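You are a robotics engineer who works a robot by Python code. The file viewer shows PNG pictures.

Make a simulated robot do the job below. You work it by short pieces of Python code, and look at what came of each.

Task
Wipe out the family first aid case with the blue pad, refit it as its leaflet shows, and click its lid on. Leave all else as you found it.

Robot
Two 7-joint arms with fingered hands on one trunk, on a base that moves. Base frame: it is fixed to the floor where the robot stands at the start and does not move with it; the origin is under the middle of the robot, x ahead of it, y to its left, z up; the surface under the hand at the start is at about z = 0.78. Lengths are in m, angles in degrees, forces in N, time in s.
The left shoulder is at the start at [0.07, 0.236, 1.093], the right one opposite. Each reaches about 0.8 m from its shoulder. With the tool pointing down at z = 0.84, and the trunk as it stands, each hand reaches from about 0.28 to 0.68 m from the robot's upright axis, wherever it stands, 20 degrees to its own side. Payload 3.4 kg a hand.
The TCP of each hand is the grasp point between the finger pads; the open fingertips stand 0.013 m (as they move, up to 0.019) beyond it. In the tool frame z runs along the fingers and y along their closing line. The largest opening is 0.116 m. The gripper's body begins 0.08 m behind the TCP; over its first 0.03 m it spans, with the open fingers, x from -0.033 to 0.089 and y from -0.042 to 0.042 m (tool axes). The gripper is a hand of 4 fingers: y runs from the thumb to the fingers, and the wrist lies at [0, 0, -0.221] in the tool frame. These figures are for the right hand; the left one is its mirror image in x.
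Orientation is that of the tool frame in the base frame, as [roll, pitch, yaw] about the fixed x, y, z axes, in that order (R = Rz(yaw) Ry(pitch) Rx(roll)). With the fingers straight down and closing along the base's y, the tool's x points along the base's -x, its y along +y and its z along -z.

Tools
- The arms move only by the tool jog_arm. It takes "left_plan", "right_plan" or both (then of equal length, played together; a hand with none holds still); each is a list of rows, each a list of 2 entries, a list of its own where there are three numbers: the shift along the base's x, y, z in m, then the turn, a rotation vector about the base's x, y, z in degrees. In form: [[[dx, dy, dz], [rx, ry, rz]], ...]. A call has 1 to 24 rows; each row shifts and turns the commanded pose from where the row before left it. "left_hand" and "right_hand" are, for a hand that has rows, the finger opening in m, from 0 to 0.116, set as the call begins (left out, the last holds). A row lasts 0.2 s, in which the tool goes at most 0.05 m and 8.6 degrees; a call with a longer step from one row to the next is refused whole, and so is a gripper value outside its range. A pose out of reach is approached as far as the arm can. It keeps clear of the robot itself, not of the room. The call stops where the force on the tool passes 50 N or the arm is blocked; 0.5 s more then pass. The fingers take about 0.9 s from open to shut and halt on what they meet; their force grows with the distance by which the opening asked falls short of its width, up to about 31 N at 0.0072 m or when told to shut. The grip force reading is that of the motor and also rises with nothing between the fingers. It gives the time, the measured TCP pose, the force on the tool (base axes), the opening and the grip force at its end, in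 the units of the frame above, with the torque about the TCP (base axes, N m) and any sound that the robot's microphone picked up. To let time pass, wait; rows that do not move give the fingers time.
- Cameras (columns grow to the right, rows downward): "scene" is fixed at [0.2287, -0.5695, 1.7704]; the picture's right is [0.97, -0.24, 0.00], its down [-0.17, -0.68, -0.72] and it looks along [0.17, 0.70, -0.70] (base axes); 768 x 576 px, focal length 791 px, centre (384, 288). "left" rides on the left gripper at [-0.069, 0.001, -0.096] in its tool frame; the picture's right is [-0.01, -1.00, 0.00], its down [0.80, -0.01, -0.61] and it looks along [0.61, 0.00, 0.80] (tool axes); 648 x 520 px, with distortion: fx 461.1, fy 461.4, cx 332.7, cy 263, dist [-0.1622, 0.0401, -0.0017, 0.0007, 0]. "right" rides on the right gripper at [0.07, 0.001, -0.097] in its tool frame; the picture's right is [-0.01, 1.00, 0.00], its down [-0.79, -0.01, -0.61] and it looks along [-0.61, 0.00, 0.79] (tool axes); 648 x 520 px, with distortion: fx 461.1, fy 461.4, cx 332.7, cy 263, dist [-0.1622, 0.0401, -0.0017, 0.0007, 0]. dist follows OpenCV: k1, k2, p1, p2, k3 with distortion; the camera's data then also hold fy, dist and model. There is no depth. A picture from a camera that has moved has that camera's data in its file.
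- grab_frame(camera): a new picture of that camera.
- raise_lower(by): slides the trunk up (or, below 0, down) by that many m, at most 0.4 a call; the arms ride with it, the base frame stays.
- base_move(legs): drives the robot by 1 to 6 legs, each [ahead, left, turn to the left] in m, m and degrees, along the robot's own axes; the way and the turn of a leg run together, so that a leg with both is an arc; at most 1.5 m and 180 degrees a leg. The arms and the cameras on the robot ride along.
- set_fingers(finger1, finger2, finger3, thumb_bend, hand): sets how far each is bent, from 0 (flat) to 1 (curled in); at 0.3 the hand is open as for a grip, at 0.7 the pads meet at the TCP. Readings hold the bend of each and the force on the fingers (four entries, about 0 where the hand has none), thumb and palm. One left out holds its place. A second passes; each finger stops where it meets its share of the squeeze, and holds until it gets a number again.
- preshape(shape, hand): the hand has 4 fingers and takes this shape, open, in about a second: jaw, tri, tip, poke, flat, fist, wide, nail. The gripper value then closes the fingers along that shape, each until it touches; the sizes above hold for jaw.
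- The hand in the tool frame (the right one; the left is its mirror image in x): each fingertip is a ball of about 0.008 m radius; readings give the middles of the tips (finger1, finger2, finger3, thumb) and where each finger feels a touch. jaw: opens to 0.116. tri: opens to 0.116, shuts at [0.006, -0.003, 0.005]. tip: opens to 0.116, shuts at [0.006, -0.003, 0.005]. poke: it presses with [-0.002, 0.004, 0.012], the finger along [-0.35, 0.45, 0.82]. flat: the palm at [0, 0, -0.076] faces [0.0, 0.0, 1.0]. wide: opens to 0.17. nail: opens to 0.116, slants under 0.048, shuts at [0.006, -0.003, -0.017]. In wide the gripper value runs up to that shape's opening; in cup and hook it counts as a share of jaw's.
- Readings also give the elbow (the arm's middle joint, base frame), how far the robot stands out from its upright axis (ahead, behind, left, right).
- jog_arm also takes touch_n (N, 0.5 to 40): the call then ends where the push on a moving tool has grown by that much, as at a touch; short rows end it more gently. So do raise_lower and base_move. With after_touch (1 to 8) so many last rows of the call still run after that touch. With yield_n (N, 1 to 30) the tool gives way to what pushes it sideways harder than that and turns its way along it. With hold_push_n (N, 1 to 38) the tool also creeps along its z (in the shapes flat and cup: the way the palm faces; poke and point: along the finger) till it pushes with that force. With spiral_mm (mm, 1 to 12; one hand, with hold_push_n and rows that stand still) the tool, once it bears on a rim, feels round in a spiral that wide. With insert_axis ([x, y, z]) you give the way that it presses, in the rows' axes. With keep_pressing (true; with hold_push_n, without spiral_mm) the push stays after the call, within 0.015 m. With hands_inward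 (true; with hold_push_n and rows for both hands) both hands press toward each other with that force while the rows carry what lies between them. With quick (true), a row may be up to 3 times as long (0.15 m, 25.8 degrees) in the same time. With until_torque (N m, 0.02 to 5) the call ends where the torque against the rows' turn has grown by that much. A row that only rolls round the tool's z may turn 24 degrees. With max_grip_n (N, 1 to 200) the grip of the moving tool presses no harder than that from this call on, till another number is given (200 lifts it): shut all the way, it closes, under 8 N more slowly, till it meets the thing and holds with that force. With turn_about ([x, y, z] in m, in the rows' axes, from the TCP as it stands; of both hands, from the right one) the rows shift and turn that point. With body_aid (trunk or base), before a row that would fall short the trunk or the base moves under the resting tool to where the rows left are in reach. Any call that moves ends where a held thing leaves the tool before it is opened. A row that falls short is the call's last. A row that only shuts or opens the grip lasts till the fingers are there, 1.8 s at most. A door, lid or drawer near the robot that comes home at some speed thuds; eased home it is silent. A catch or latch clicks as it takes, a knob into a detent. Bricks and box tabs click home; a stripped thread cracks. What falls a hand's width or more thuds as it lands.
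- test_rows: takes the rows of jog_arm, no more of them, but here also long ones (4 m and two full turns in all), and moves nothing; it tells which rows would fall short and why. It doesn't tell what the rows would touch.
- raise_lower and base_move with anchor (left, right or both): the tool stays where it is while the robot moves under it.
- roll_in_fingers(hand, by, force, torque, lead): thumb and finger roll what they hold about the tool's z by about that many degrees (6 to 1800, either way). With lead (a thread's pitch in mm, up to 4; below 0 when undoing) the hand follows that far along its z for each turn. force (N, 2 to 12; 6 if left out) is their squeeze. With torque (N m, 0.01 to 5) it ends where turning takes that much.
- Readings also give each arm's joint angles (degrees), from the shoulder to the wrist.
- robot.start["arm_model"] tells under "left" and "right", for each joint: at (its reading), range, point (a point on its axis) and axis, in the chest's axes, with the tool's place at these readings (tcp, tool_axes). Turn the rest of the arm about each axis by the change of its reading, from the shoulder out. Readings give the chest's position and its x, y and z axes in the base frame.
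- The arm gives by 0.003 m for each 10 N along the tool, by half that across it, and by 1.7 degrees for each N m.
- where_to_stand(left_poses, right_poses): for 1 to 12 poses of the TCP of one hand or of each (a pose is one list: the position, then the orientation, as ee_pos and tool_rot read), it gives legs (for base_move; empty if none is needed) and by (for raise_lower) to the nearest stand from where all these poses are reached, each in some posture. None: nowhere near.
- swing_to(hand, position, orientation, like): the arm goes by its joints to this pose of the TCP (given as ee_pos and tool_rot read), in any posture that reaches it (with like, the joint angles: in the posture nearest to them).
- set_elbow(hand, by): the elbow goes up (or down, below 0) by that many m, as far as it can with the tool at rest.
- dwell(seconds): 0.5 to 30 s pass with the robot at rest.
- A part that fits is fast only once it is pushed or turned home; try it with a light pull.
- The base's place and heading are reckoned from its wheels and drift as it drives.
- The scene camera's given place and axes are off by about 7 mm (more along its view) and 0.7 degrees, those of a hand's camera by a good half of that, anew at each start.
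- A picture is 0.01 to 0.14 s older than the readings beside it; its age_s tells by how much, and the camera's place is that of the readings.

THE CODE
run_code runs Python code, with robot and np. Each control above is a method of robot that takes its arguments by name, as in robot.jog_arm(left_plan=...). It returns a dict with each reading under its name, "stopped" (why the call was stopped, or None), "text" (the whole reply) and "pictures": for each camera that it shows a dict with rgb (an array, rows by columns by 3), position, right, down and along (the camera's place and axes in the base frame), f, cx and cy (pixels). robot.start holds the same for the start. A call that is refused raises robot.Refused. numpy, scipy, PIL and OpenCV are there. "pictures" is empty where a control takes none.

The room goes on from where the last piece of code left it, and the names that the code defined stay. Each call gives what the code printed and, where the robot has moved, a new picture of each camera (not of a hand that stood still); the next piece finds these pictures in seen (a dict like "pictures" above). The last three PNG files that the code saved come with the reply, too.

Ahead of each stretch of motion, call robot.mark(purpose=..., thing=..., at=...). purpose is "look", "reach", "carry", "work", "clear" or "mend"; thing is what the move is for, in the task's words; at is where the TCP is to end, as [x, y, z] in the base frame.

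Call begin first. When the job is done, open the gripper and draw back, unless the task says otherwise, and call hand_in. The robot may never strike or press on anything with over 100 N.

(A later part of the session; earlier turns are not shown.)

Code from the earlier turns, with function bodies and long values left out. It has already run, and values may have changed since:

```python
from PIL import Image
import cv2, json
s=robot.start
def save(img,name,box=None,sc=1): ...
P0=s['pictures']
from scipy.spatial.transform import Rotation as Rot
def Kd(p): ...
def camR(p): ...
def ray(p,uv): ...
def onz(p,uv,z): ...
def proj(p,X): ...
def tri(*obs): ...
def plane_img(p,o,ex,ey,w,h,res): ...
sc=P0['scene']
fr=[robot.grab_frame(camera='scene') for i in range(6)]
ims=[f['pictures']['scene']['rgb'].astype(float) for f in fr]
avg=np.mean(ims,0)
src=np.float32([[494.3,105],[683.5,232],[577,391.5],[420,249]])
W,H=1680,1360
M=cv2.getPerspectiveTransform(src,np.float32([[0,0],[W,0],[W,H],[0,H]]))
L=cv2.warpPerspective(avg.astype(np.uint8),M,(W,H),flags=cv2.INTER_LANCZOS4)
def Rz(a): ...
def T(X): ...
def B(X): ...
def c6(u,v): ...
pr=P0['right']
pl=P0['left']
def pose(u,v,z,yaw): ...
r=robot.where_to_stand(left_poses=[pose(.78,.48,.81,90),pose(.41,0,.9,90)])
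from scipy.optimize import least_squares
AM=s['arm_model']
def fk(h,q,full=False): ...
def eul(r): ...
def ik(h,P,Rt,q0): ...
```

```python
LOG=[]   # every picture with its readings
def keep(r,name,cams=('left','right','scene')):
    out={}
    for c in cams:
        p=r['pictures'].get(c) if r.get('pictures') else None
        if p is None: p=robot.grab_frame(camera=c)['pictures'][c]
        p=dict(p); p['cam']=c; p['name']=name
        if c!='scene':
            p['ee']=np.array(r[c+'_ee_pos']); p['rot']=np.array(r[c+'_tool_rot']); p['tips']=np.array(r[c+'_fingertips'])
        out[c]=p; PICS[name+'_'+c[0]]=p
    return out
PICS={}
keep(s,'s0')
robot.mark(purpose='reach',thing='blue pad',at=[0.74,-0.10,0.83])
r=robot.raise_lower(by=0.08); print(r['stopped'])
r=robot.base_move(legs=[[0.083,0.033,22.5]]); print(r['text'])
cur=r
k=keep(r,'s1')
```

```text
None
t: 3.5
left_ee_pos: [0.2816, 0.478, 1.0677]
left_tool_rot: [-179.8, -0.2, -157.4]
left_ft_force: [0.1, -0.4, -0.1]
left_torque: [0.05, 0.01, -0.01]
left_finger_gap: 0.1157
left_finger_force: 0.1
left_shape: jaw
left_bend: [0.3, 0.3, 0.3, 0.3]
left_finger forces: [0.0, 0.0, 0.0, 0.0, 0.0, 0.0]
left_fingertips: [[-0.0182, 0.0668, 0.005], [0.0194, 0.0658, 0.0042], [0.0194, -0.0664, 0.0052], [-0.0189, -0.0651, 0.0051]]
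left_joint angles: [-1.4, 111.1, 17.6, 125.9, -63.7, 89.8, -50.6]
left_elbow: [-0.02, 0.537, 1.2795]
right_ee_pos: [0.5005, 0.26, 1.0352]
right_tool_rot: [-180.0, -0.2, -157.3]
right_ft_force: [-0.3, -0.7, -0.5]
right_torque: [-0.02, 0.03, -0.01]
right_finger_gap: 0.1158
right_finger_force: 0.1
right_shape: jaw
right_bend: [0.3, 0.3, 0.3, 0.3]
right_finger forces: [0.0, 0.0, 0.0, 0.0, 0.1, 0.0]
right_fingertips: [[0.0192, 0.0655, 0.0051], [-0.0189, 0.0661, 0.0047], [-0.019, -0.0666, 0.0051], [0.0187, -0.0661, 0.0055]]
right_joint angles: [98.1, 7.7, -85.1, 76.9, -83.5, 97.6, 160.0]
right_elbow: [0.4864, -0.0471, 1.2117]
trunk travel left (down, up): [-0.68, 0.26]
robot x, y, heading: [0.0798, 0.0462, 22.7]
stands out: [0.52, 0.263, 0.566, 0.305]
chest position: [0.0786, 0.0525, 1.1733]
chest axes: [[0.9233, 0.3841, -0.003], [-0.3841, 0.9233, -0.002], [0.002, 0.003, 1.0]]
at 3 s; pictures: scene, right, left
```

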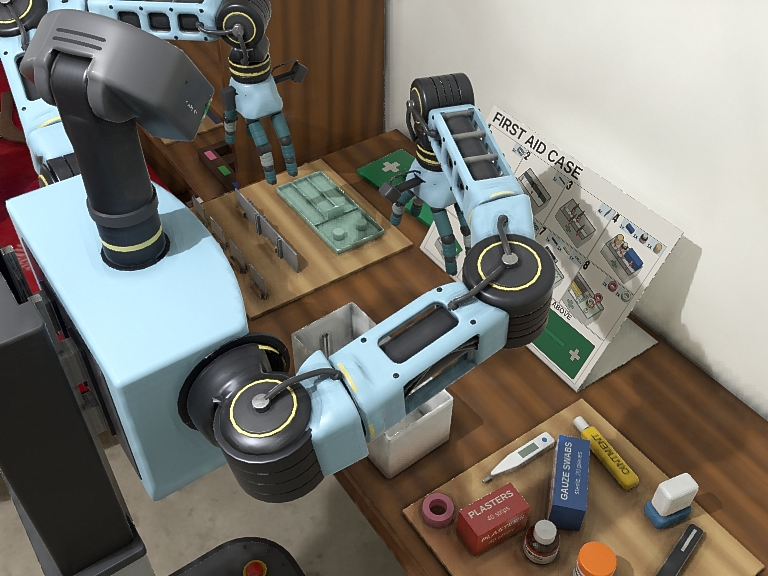

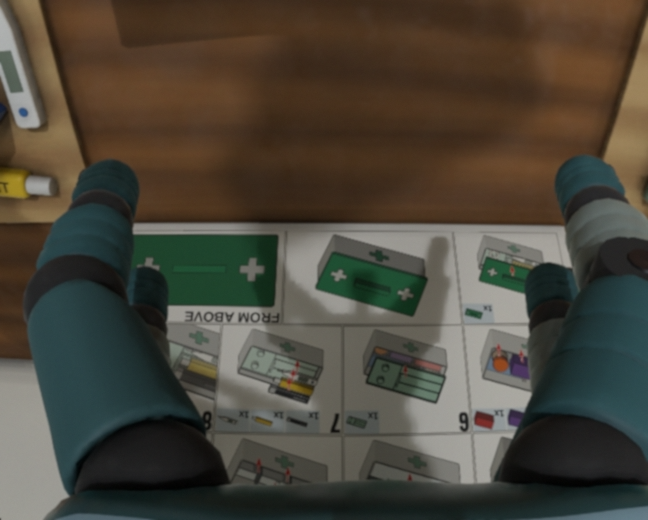

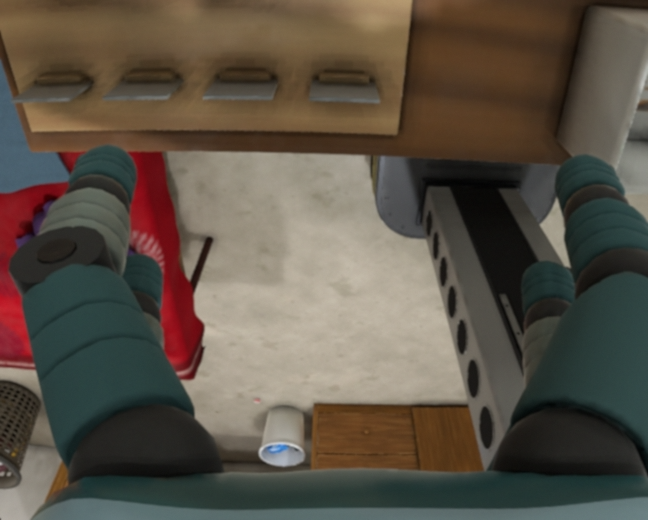

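```python
def avgpic(c,n=5):
    ps=[robot.grab_frame(camera=c)['pictures'][c] for i in range(n)]
    return np.mean([p['rgb'].astype(float) for p in ps],0).round().astype(np.uint8)
a=avgpic('right')
x=a[::-1,::-1].astype(float); x=np.clip((x-20)*1.5,0,255).astype(np.uint8)
save(x,'a.png',(110,30,500,300),4)
b=avgpic('scene')
save(b,'b.png',(180,150,420,320),6)
save(b,'c.png',(390,390,768,576),4)
```

```text
at 3 s; pictures: a.png, b.png, c.png
```

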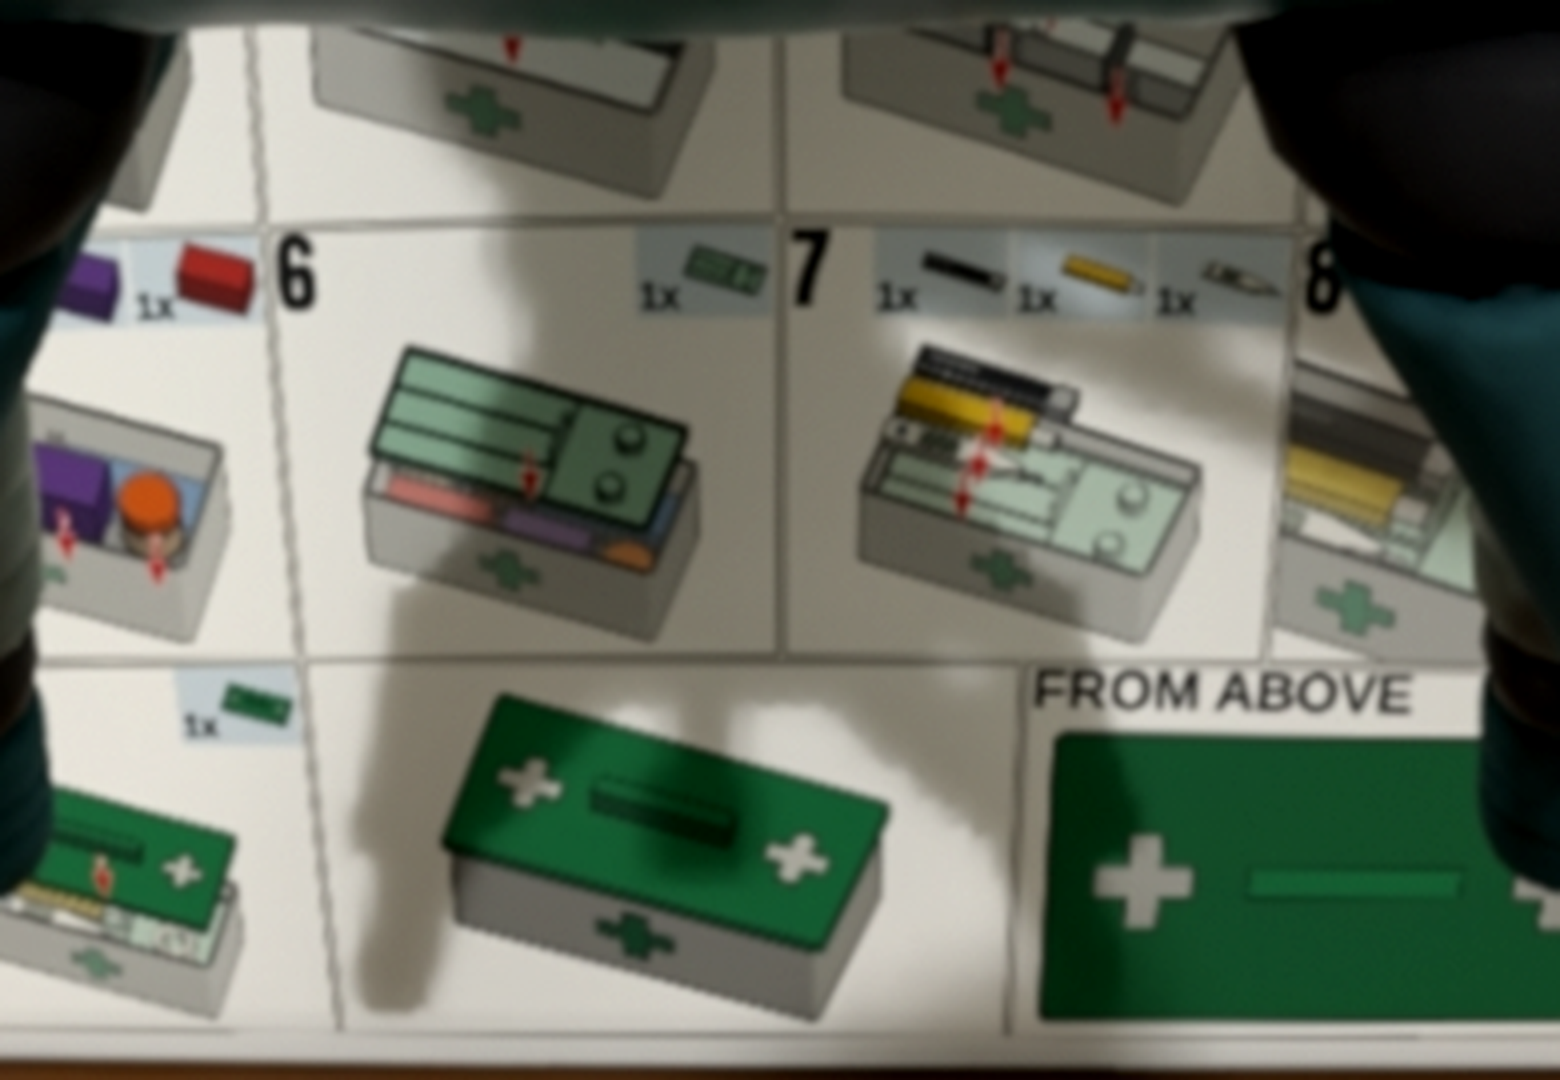

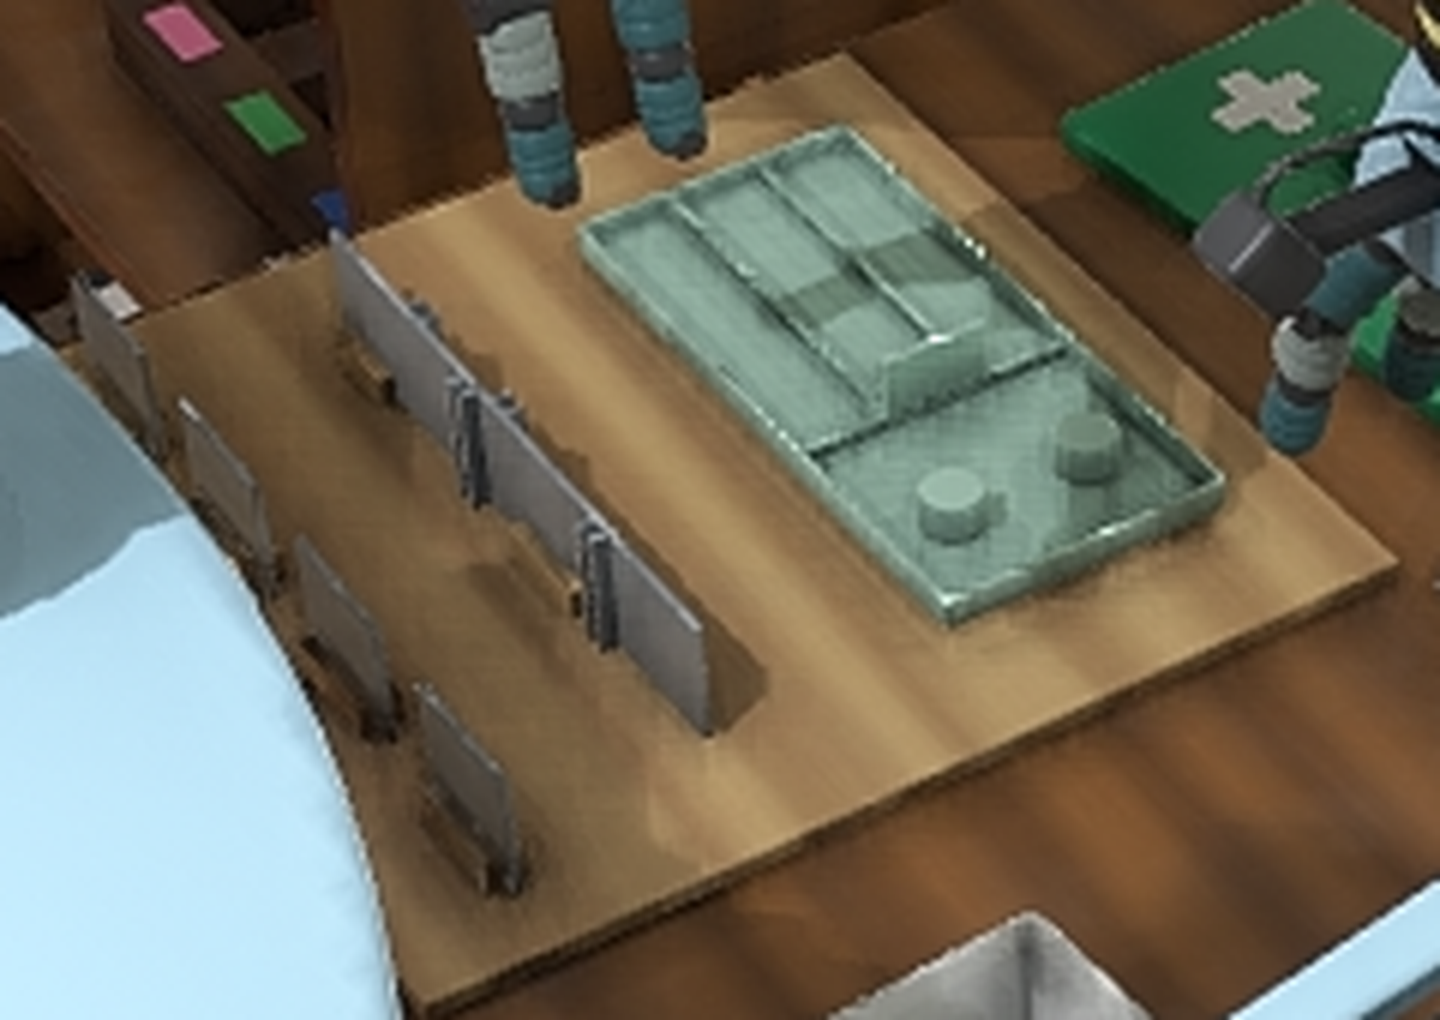

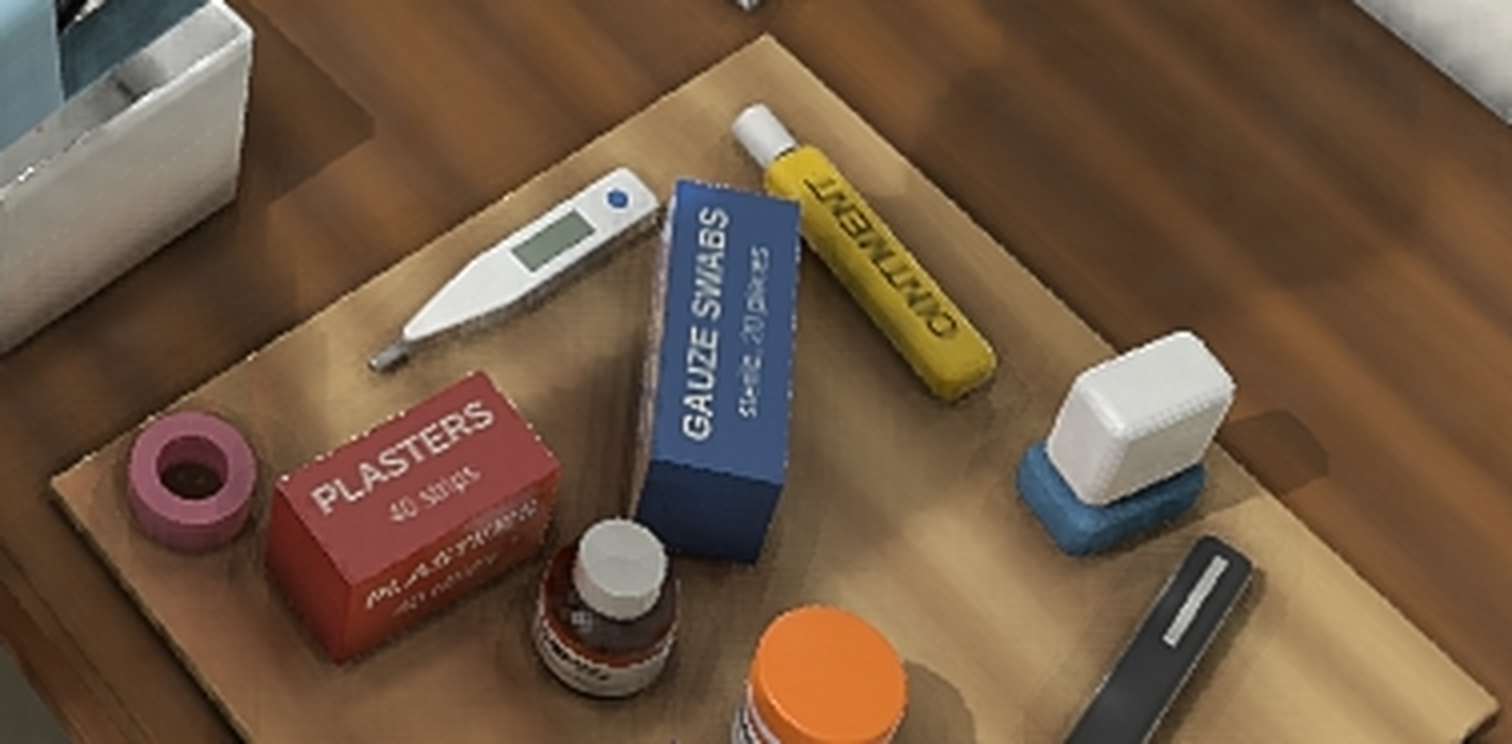

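```python
from scipy.spatial.transform import Slerp
from scipy.interpolate import PchipInterpolator
RT=Rz(21.0)
def ori(yaw,tilt=None):
    # tool orientation in table axes: fingers down, yaw about z; tilt = rotvec (deg, table axes) applied after
    R=eul([180,0,yaw])
    if tilt is not None: R=Rot.from_rotvec(np.radians(tilt)).as_matrix()@R
    return R
def here(h,r=None):
    r=r or cur
    return T(r[h+'_ee_pos']), RT.T@eul(r[h+'_tool_rot'])
def yawof(R): return np.degrees(np.arctan2(R[1,0],R[0,0]))%360
def rows_for(h,wps,step=0.035,astep=7.0,start=None,n=None,ease=True):
    p0,R0=start or here(h)
    Ps=[p0];Rs=[R0]
    for w in wps:
        Ps.append(np.array(w[0],float)); Rs.append(Rs[-1] if (len(w)<2 or w[1] is None) else (ori(w[1]) if np.isscalar(w[1]) else w[1]))
    Ps=np.array(Ps); rr=Rot.from_matrix(np.array(Rs))
    seg=[max(np.linalg.norm(Ps[i+1]-Ps[i])/step,np.degrees((rr[i+1]*rr[i].inv()).magnitude())/astep,1e-3) for i in range(len(Ps)-1)]
    t=np.r_[0,np.cumsum(seg)]
    f=PchipInterpolator(t,Ps); sl=Slerp(t,rr)
    N=n or max(1,int(np.ceil(t[-1]-1e-6)))
    while True:
        x=np.linspace(0,1,N+1)
        if ease and N>=5: x=0.75*x+0.25*(0.5-0.5*np.cos(np.pi*x))
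        ts=np.clip(x*t[-1],0,t[-1]); P=f(ts); Q=sl(ts)
        rows=[[list(map(float,B(P[i+1]-P[i]))),list(map(float,B(np.degrees((Q[i+1]*Q[i].inv()).as_rotvec()))))] for i in range(N)]
        if max(np.linalg.norm(a) for a,b in rows)<=0.0495 and max(np.linalg.norm(b) for a,b in rows)<=8.5: return rows
        N+=1
Z=[[0.,0.,0.],[0.,0.,0.]]
def show(r,hs=('left','right')):
    print('t',r['t'],'stopped:',r['stopped'])
    for h in hs:
        p,R=here(h,r)
        print(h,'pos',p,'yaw %.1f'%yawof(R),'z-axis',R[:,2],'F',T(r[h+'_ft_force']).round(1),'M',T(r[h+'_torque']).round(2),'gap',r[h+'_finger_gap'],'grip',r[h+'_finger_force'],r[h+'_finger forces'],'q',r[h+'_joint angles'])
    std=('t:','left_','right_','trunk travel','robot x','stands out','chest ')
    for l in r['text'].split('\n'):
        if not l.startswith(std): print('  |',l)
def jog(h,rows,grip=None,quiet=False,**kw):
    global cur
    for i in range(0,len(rows),24):
        a={h+'_plan':rows[i:i+24]}
        if grip is not None and i==0: a[h+'_hand']=grip
        r=robot.jog_arm(**a,**kw); cur=r
        if r['stopped']: break
    if not quiet: show(r,(h,))
    return r
def go(h,wps,grip=None,step=0.035,astep=7.0,pad=0,n=None,**kw):
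    return jog(h,rows_for(h,wps,step,astep,n=n)+[Z]*pad,grip,**kw)
def test(h,wps,**kw):
    rows=rows_for(h,wps,**kw)
    if len(rows)>24: rows=rows_for(h,wps,step=1,astep=1000,n=None) if False else rows
    print(len(rows),robot.test_rows(**{h+'_plan':rows[:24]})['text'])
def mark(purpose,thing,at): robot.mark(purpose=purpose,thing=thing,at=[round(float(x),3) for x in B(at)])
print(here('right'))
test('right',[((0.60,-0.30,0.97),180),((0.655,-0.36,0.83),180)])
mark('reach','blue pad',(0.655,-0.36,0.825))
r=go('right',[((0.60,-0.31,0.96),180)],step=0.04)
k=keep(r,'p1')
```

```text
(array([0.5604, 0.0634, 1.0352]), array([[-0.9996, -0.0297, -0.0035],
       [-0.0297,  0.9996, -0.0001],
       [ 0.0035, -0.    , -1.    ]]))
16 every row is in reach
right fingertips at the last pose, as now bent (base frame): [[0.699, -0.05, 0.825], [0.735, -0.036, 0.826], [0.782, -0.16, 0.826], [0.746, -0.173, 0.825]]
t 6.8 stopped: None
right pos [ 0.5994 -0.313   0.9613] yaw 180.0 z-axis [ 0.0017 -0.0017 -1.    ] F [-0.9  0.4 -0.3] M [-0.06 -0.02 -0.01] gap 0.1158 grip 0.1 [0.0, 0.0, 0.0, 0.1, 0.0, 0.0] q [88.4, 62.9, -86.2, 91.8, -90.9, 92.3, 120.4]
  | right joints allow a turn about the tool's z of: [50.0, -290.0]
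at 7 s; pictures: scene, right
```

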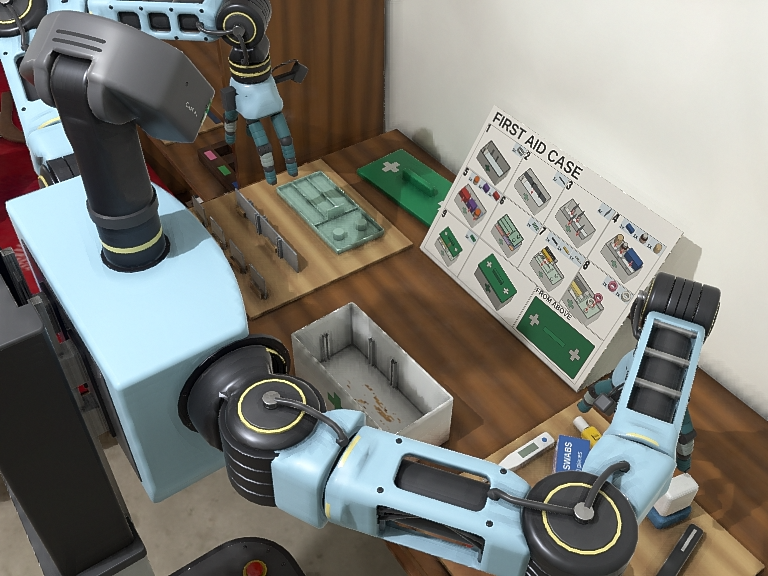

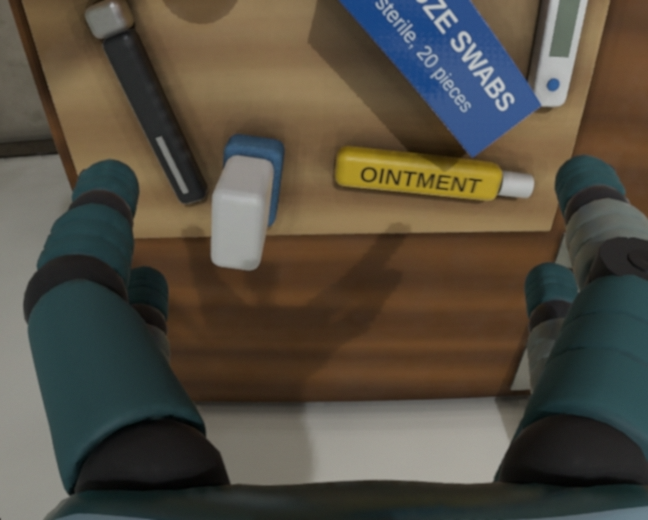

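```python
from PIL import ImageDraw
def zoom(p,box,sc_,name=None,marks=None,gain=1.0,grid=20):
    img=p['rgb'] if isinstance(p,dict) else p
    if gain!=1: img=np.clip(img.astype(float)*gain,0,255).astype(np.uint8)
    im=Image.fromarray(img).crop(box); im=im.resize((int(im.width*sc_),int(im.height*sc_)),Image.BICUBIC)
    d=ImageDraw.Draw(im)
    f=lambda u,v:((u-box[0]+.5)*sc_-.5,(v-box[1]+.5)*sc_-.5)
    if grid:
      for u in range((box[0]//grid+1)*grid,box[2],grid):
        x=f(u,0)[0]; d.line([(x,0),(x,6)],fill=(255,255,0)); d.text((x+2,6),str(u),fill=(255,255,0))
      for v in range((box[1]//grid+1)*grid,box[3],grid):
        y=f(0,v)[1]; d.line([(0,y),(6,y)],fill=(255,255,0)); d.text((8,y-5),str(v),fill=(255,255,0))
    for m in (marks or []):
        m=np.array(m,float)
        if m.ndim==1:
            x,y=f(*m); d.line([(x-5,y),(x+5,y)],fill=(255,0,255)); d.line([(x,y-5),(x,y+5)],fill=(255,0,255))
        else:
            for a,b in zip(m[:-1],m[1:]):
                if a[0]>-5e3 and b[0]>-5e3: d.line([f(*a),f(*b)],fill=(255,0,255))
    if name: im.save(name)
    return im
def uz(box,sc_): return lambda x,y:((x+.5)/sc_-.5+box[0],(y+.5)/sc_-.5+box[1])
p=PICS['p1_r']
def tip_px(p): 
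    R=eul(p['rot']); return proj(p,p['ee']+p['tips']@R.T)
print(tip_px(p), tip_px(PICS['s1_l']))
zoom(p,(0,0,324,330),4,'a.png',marks=list(tip_px(p)),gain=1.3)
zoom(p,(324,0,648,330),4,'b.png',marks=list(tip_px(p)),gain=1.3)
zoom(PICS['s0_r'],(50,0,480,430),3,'c.png',gain=1.2)
```

```text
[[583.4432 176.8687]
 [547.9989 290.3217]
 [115.1264 292.2507]
 [ 77.609  181.9268]] [[ 65.8235 171.5698]
 [108.4181 289.1914]
 [556.7005 290.5988]
 [595.8793 173.4536]]
at 7 s; pictures: a.png, b.png, c.png
```

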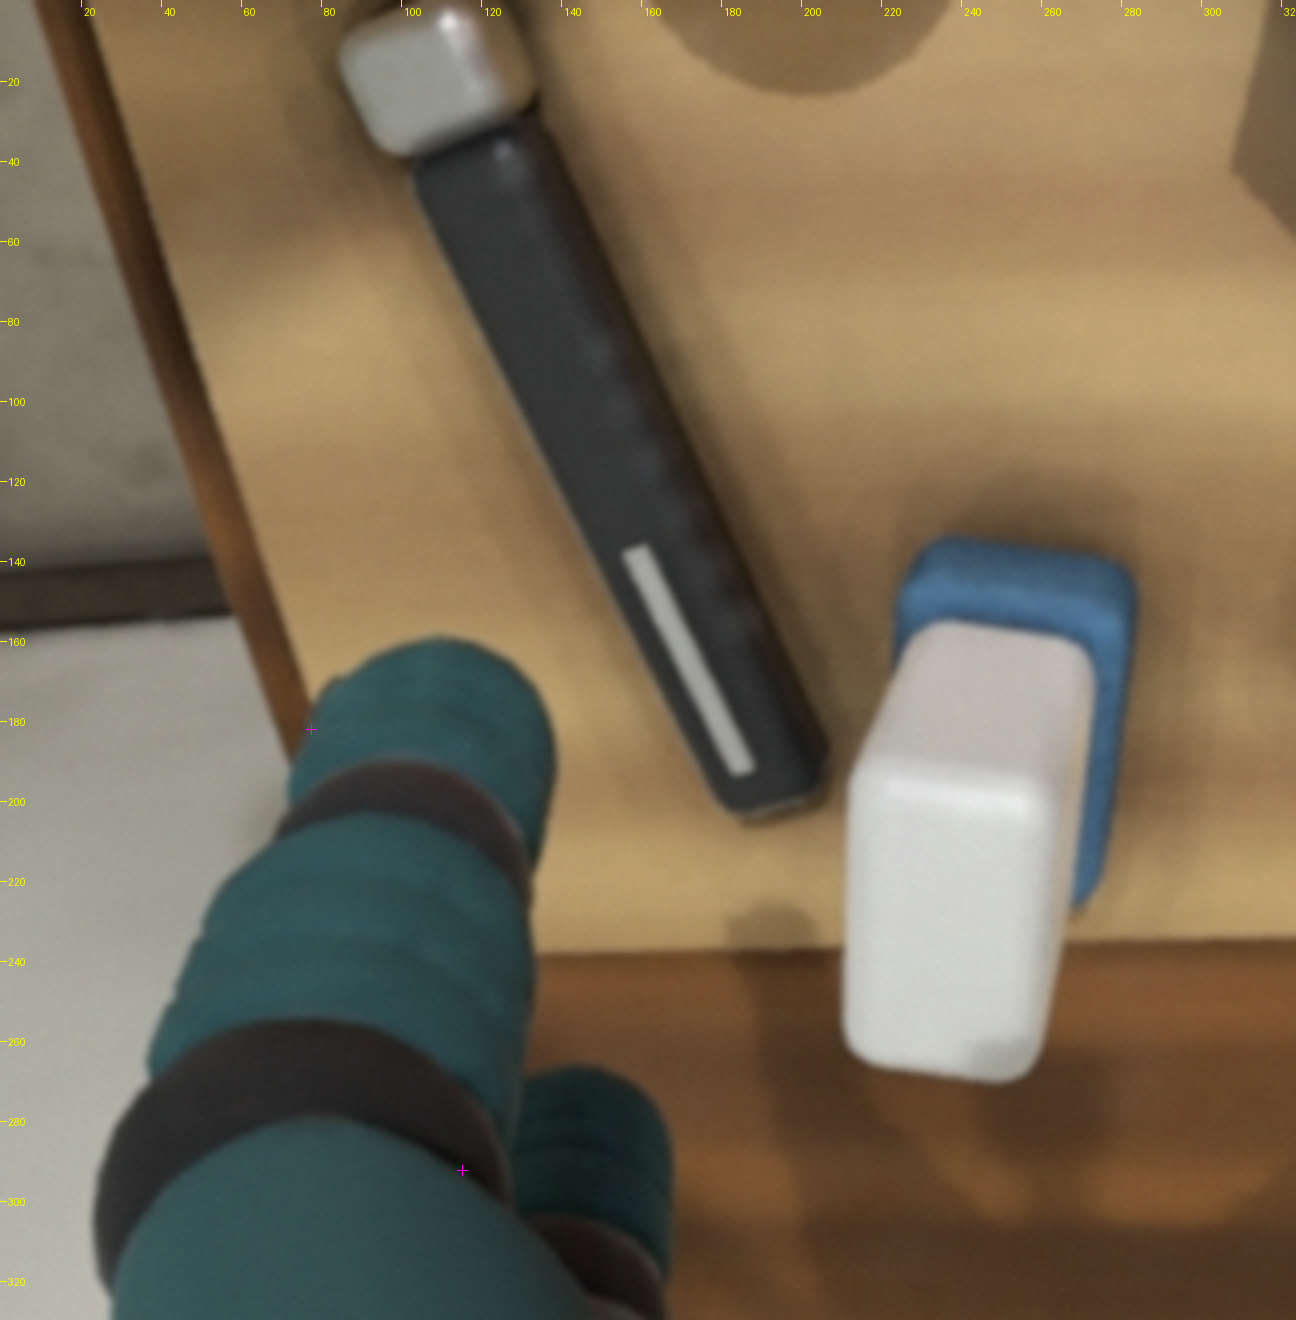

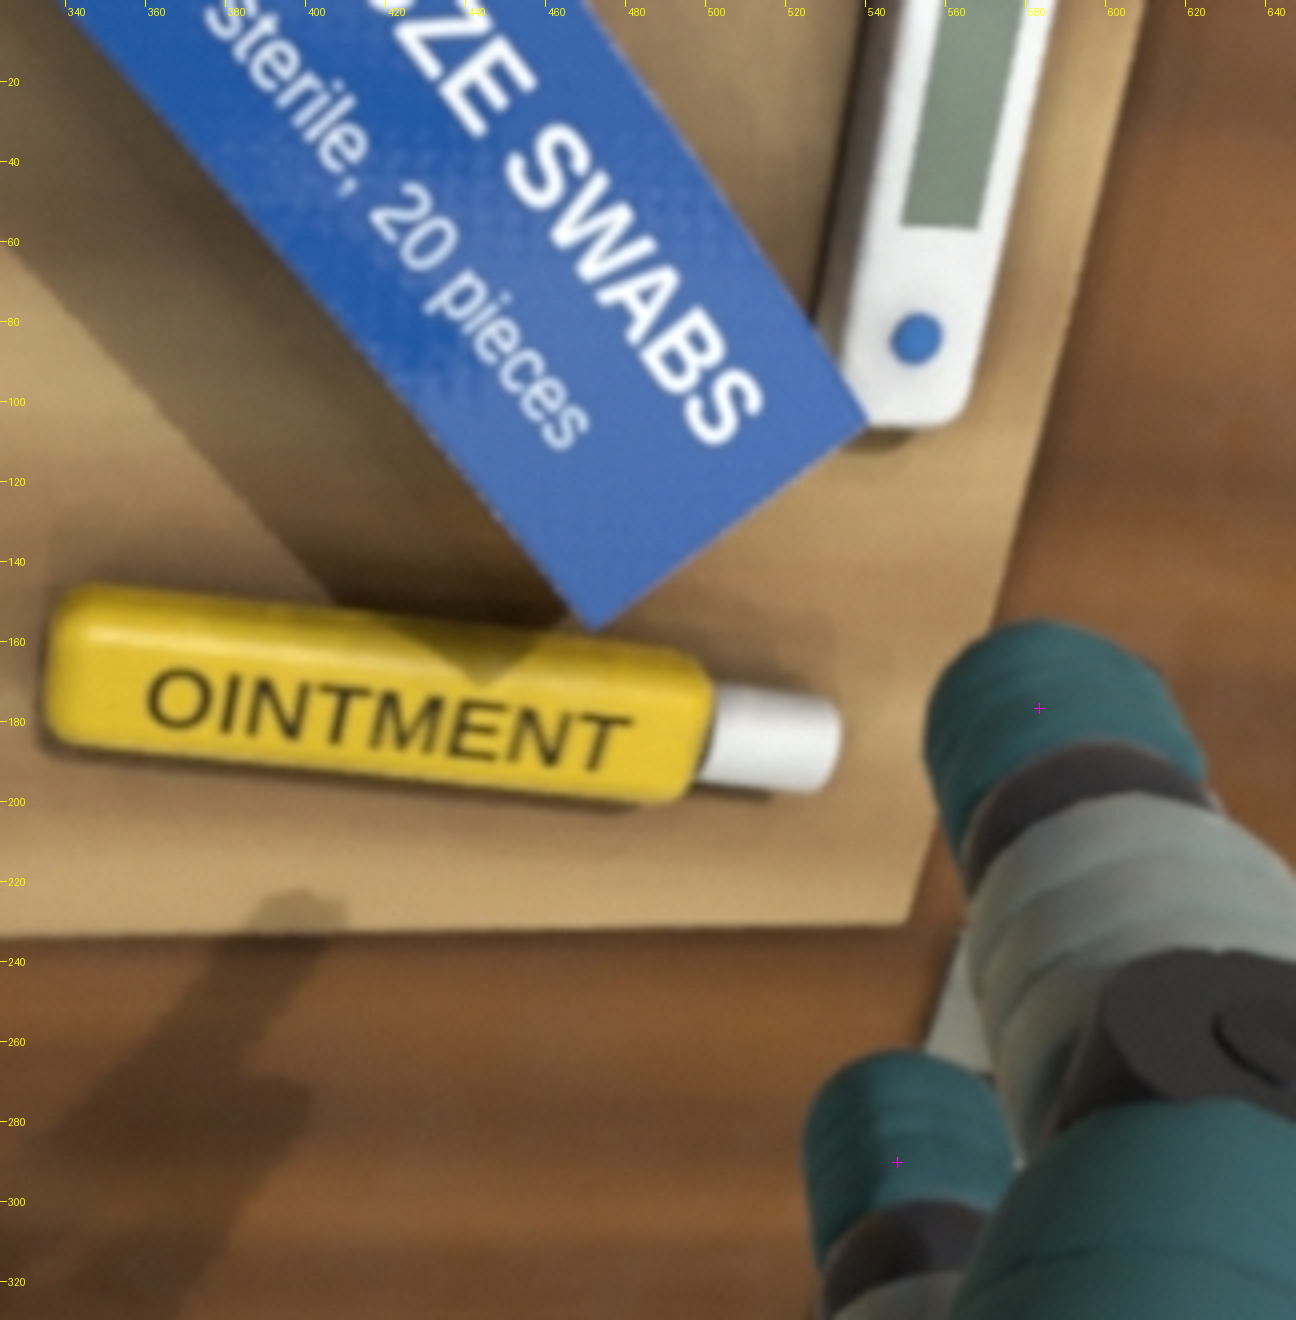

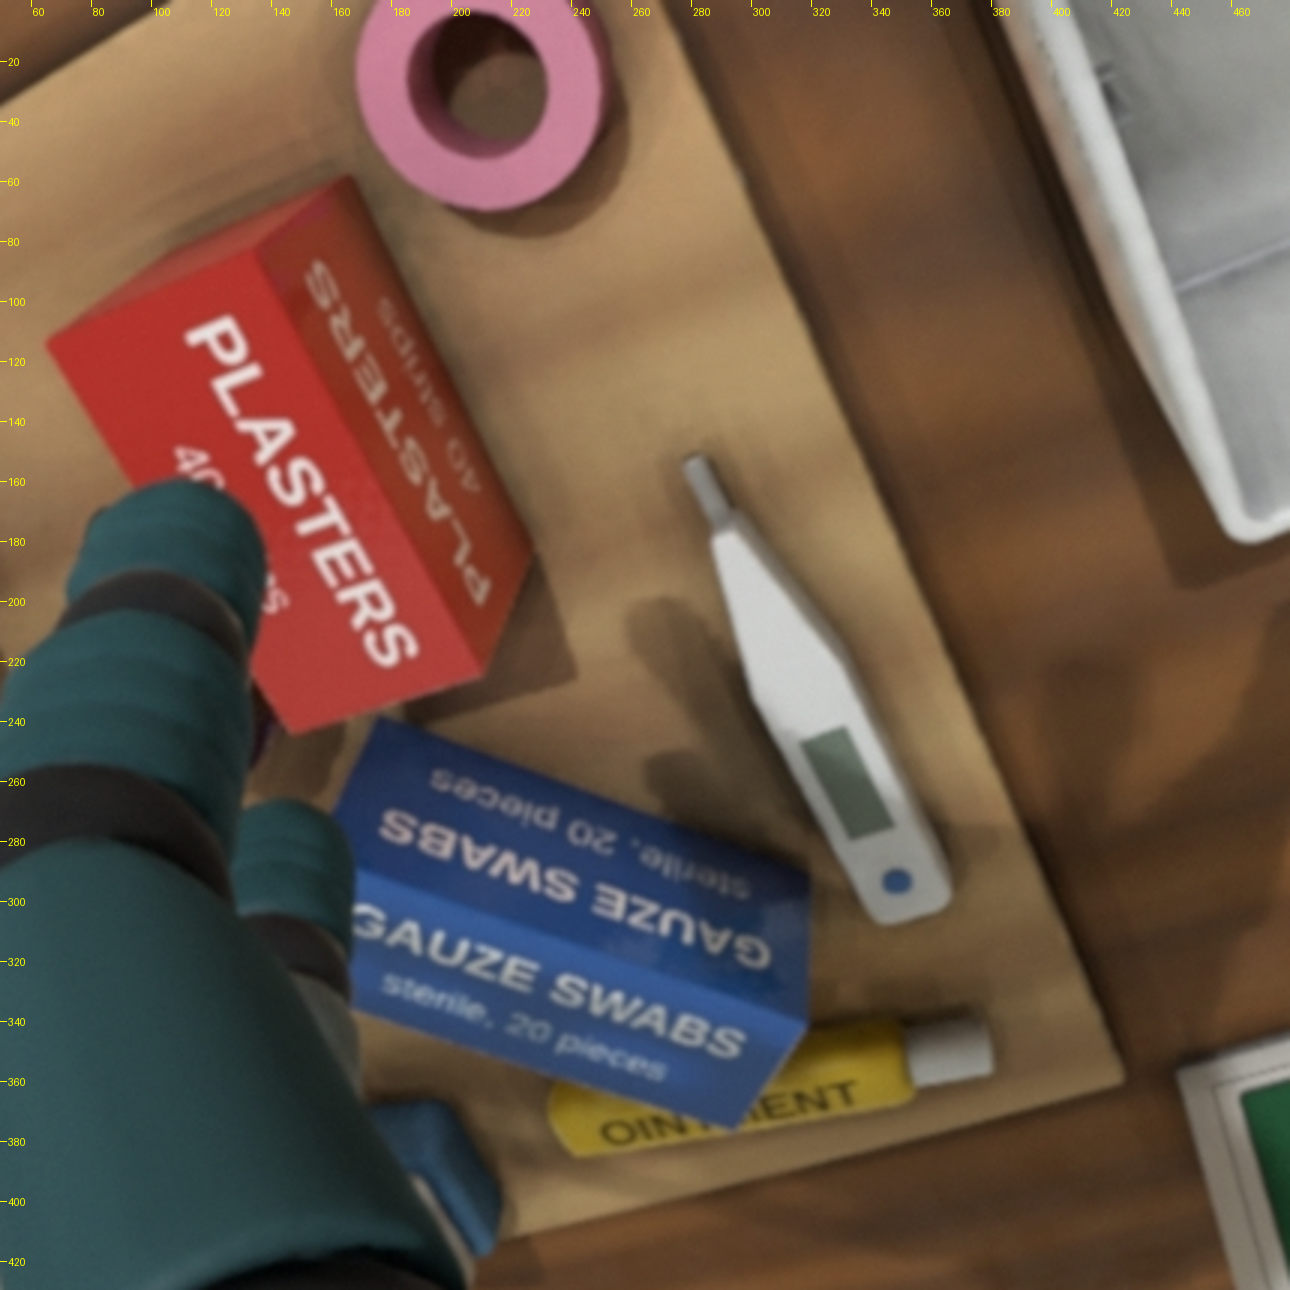

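```python
OBS={}  # point -> {pic: uv}
def ob(pic,f,d):
    for n,xy in d.items(): OBS.setdefault(n,{})[pic]=np.array(f(*xy))
ob('p1_r',uz((0,0),4),dict(ts1=(636,550),ts2=(742,771)))
ob('p1_r',uz((324,0),4),dict(btn=(917,339),d1=(900,225),d2=(979,230),g1=(594,632),g2=(872,423),O=(178,698),bR=(906,923)))
ob('s0_r',uz((50,0),3),dict(btn=(897,881),d1=(848,840),d2=(894,826),d3=(800,739),d4=(848,726),g1=(738,1131),g2=(808,1025),O=(618,1133),bR=(1125,1081),pl1=(46,343),pl2=(253,246),pl3=(481,677),pl4=(296,735),pink=(478,84)))
ob('s1_s',uz((390,390),4),dict(btn=(618,199),d1=(595,232),d2=(574,209),d3=(533,272),d4=(512,250),g1=(801,201),g2=(678,180),O=(940,327),bR=(767,34),pl1=(353,587),pl2=(276,478),pl3=(483,370),pl4=(561,463),pink=(192,467),ts1=(1170,645),ts2=(1222,558)))
zoom(PICS['s1_r'],(0,20,540,340),3,'a.png',gain=1.3)
zoom(PICS['s1_l'],(0,0,648,200),2.5,'b.png',gain=1.3)
zoom(PICS['p1_s'],(280,220,610,450),5,'c.png',gain=1.1)
```

```text
at 7 s; pictures: a.png, b.png, c.png
```

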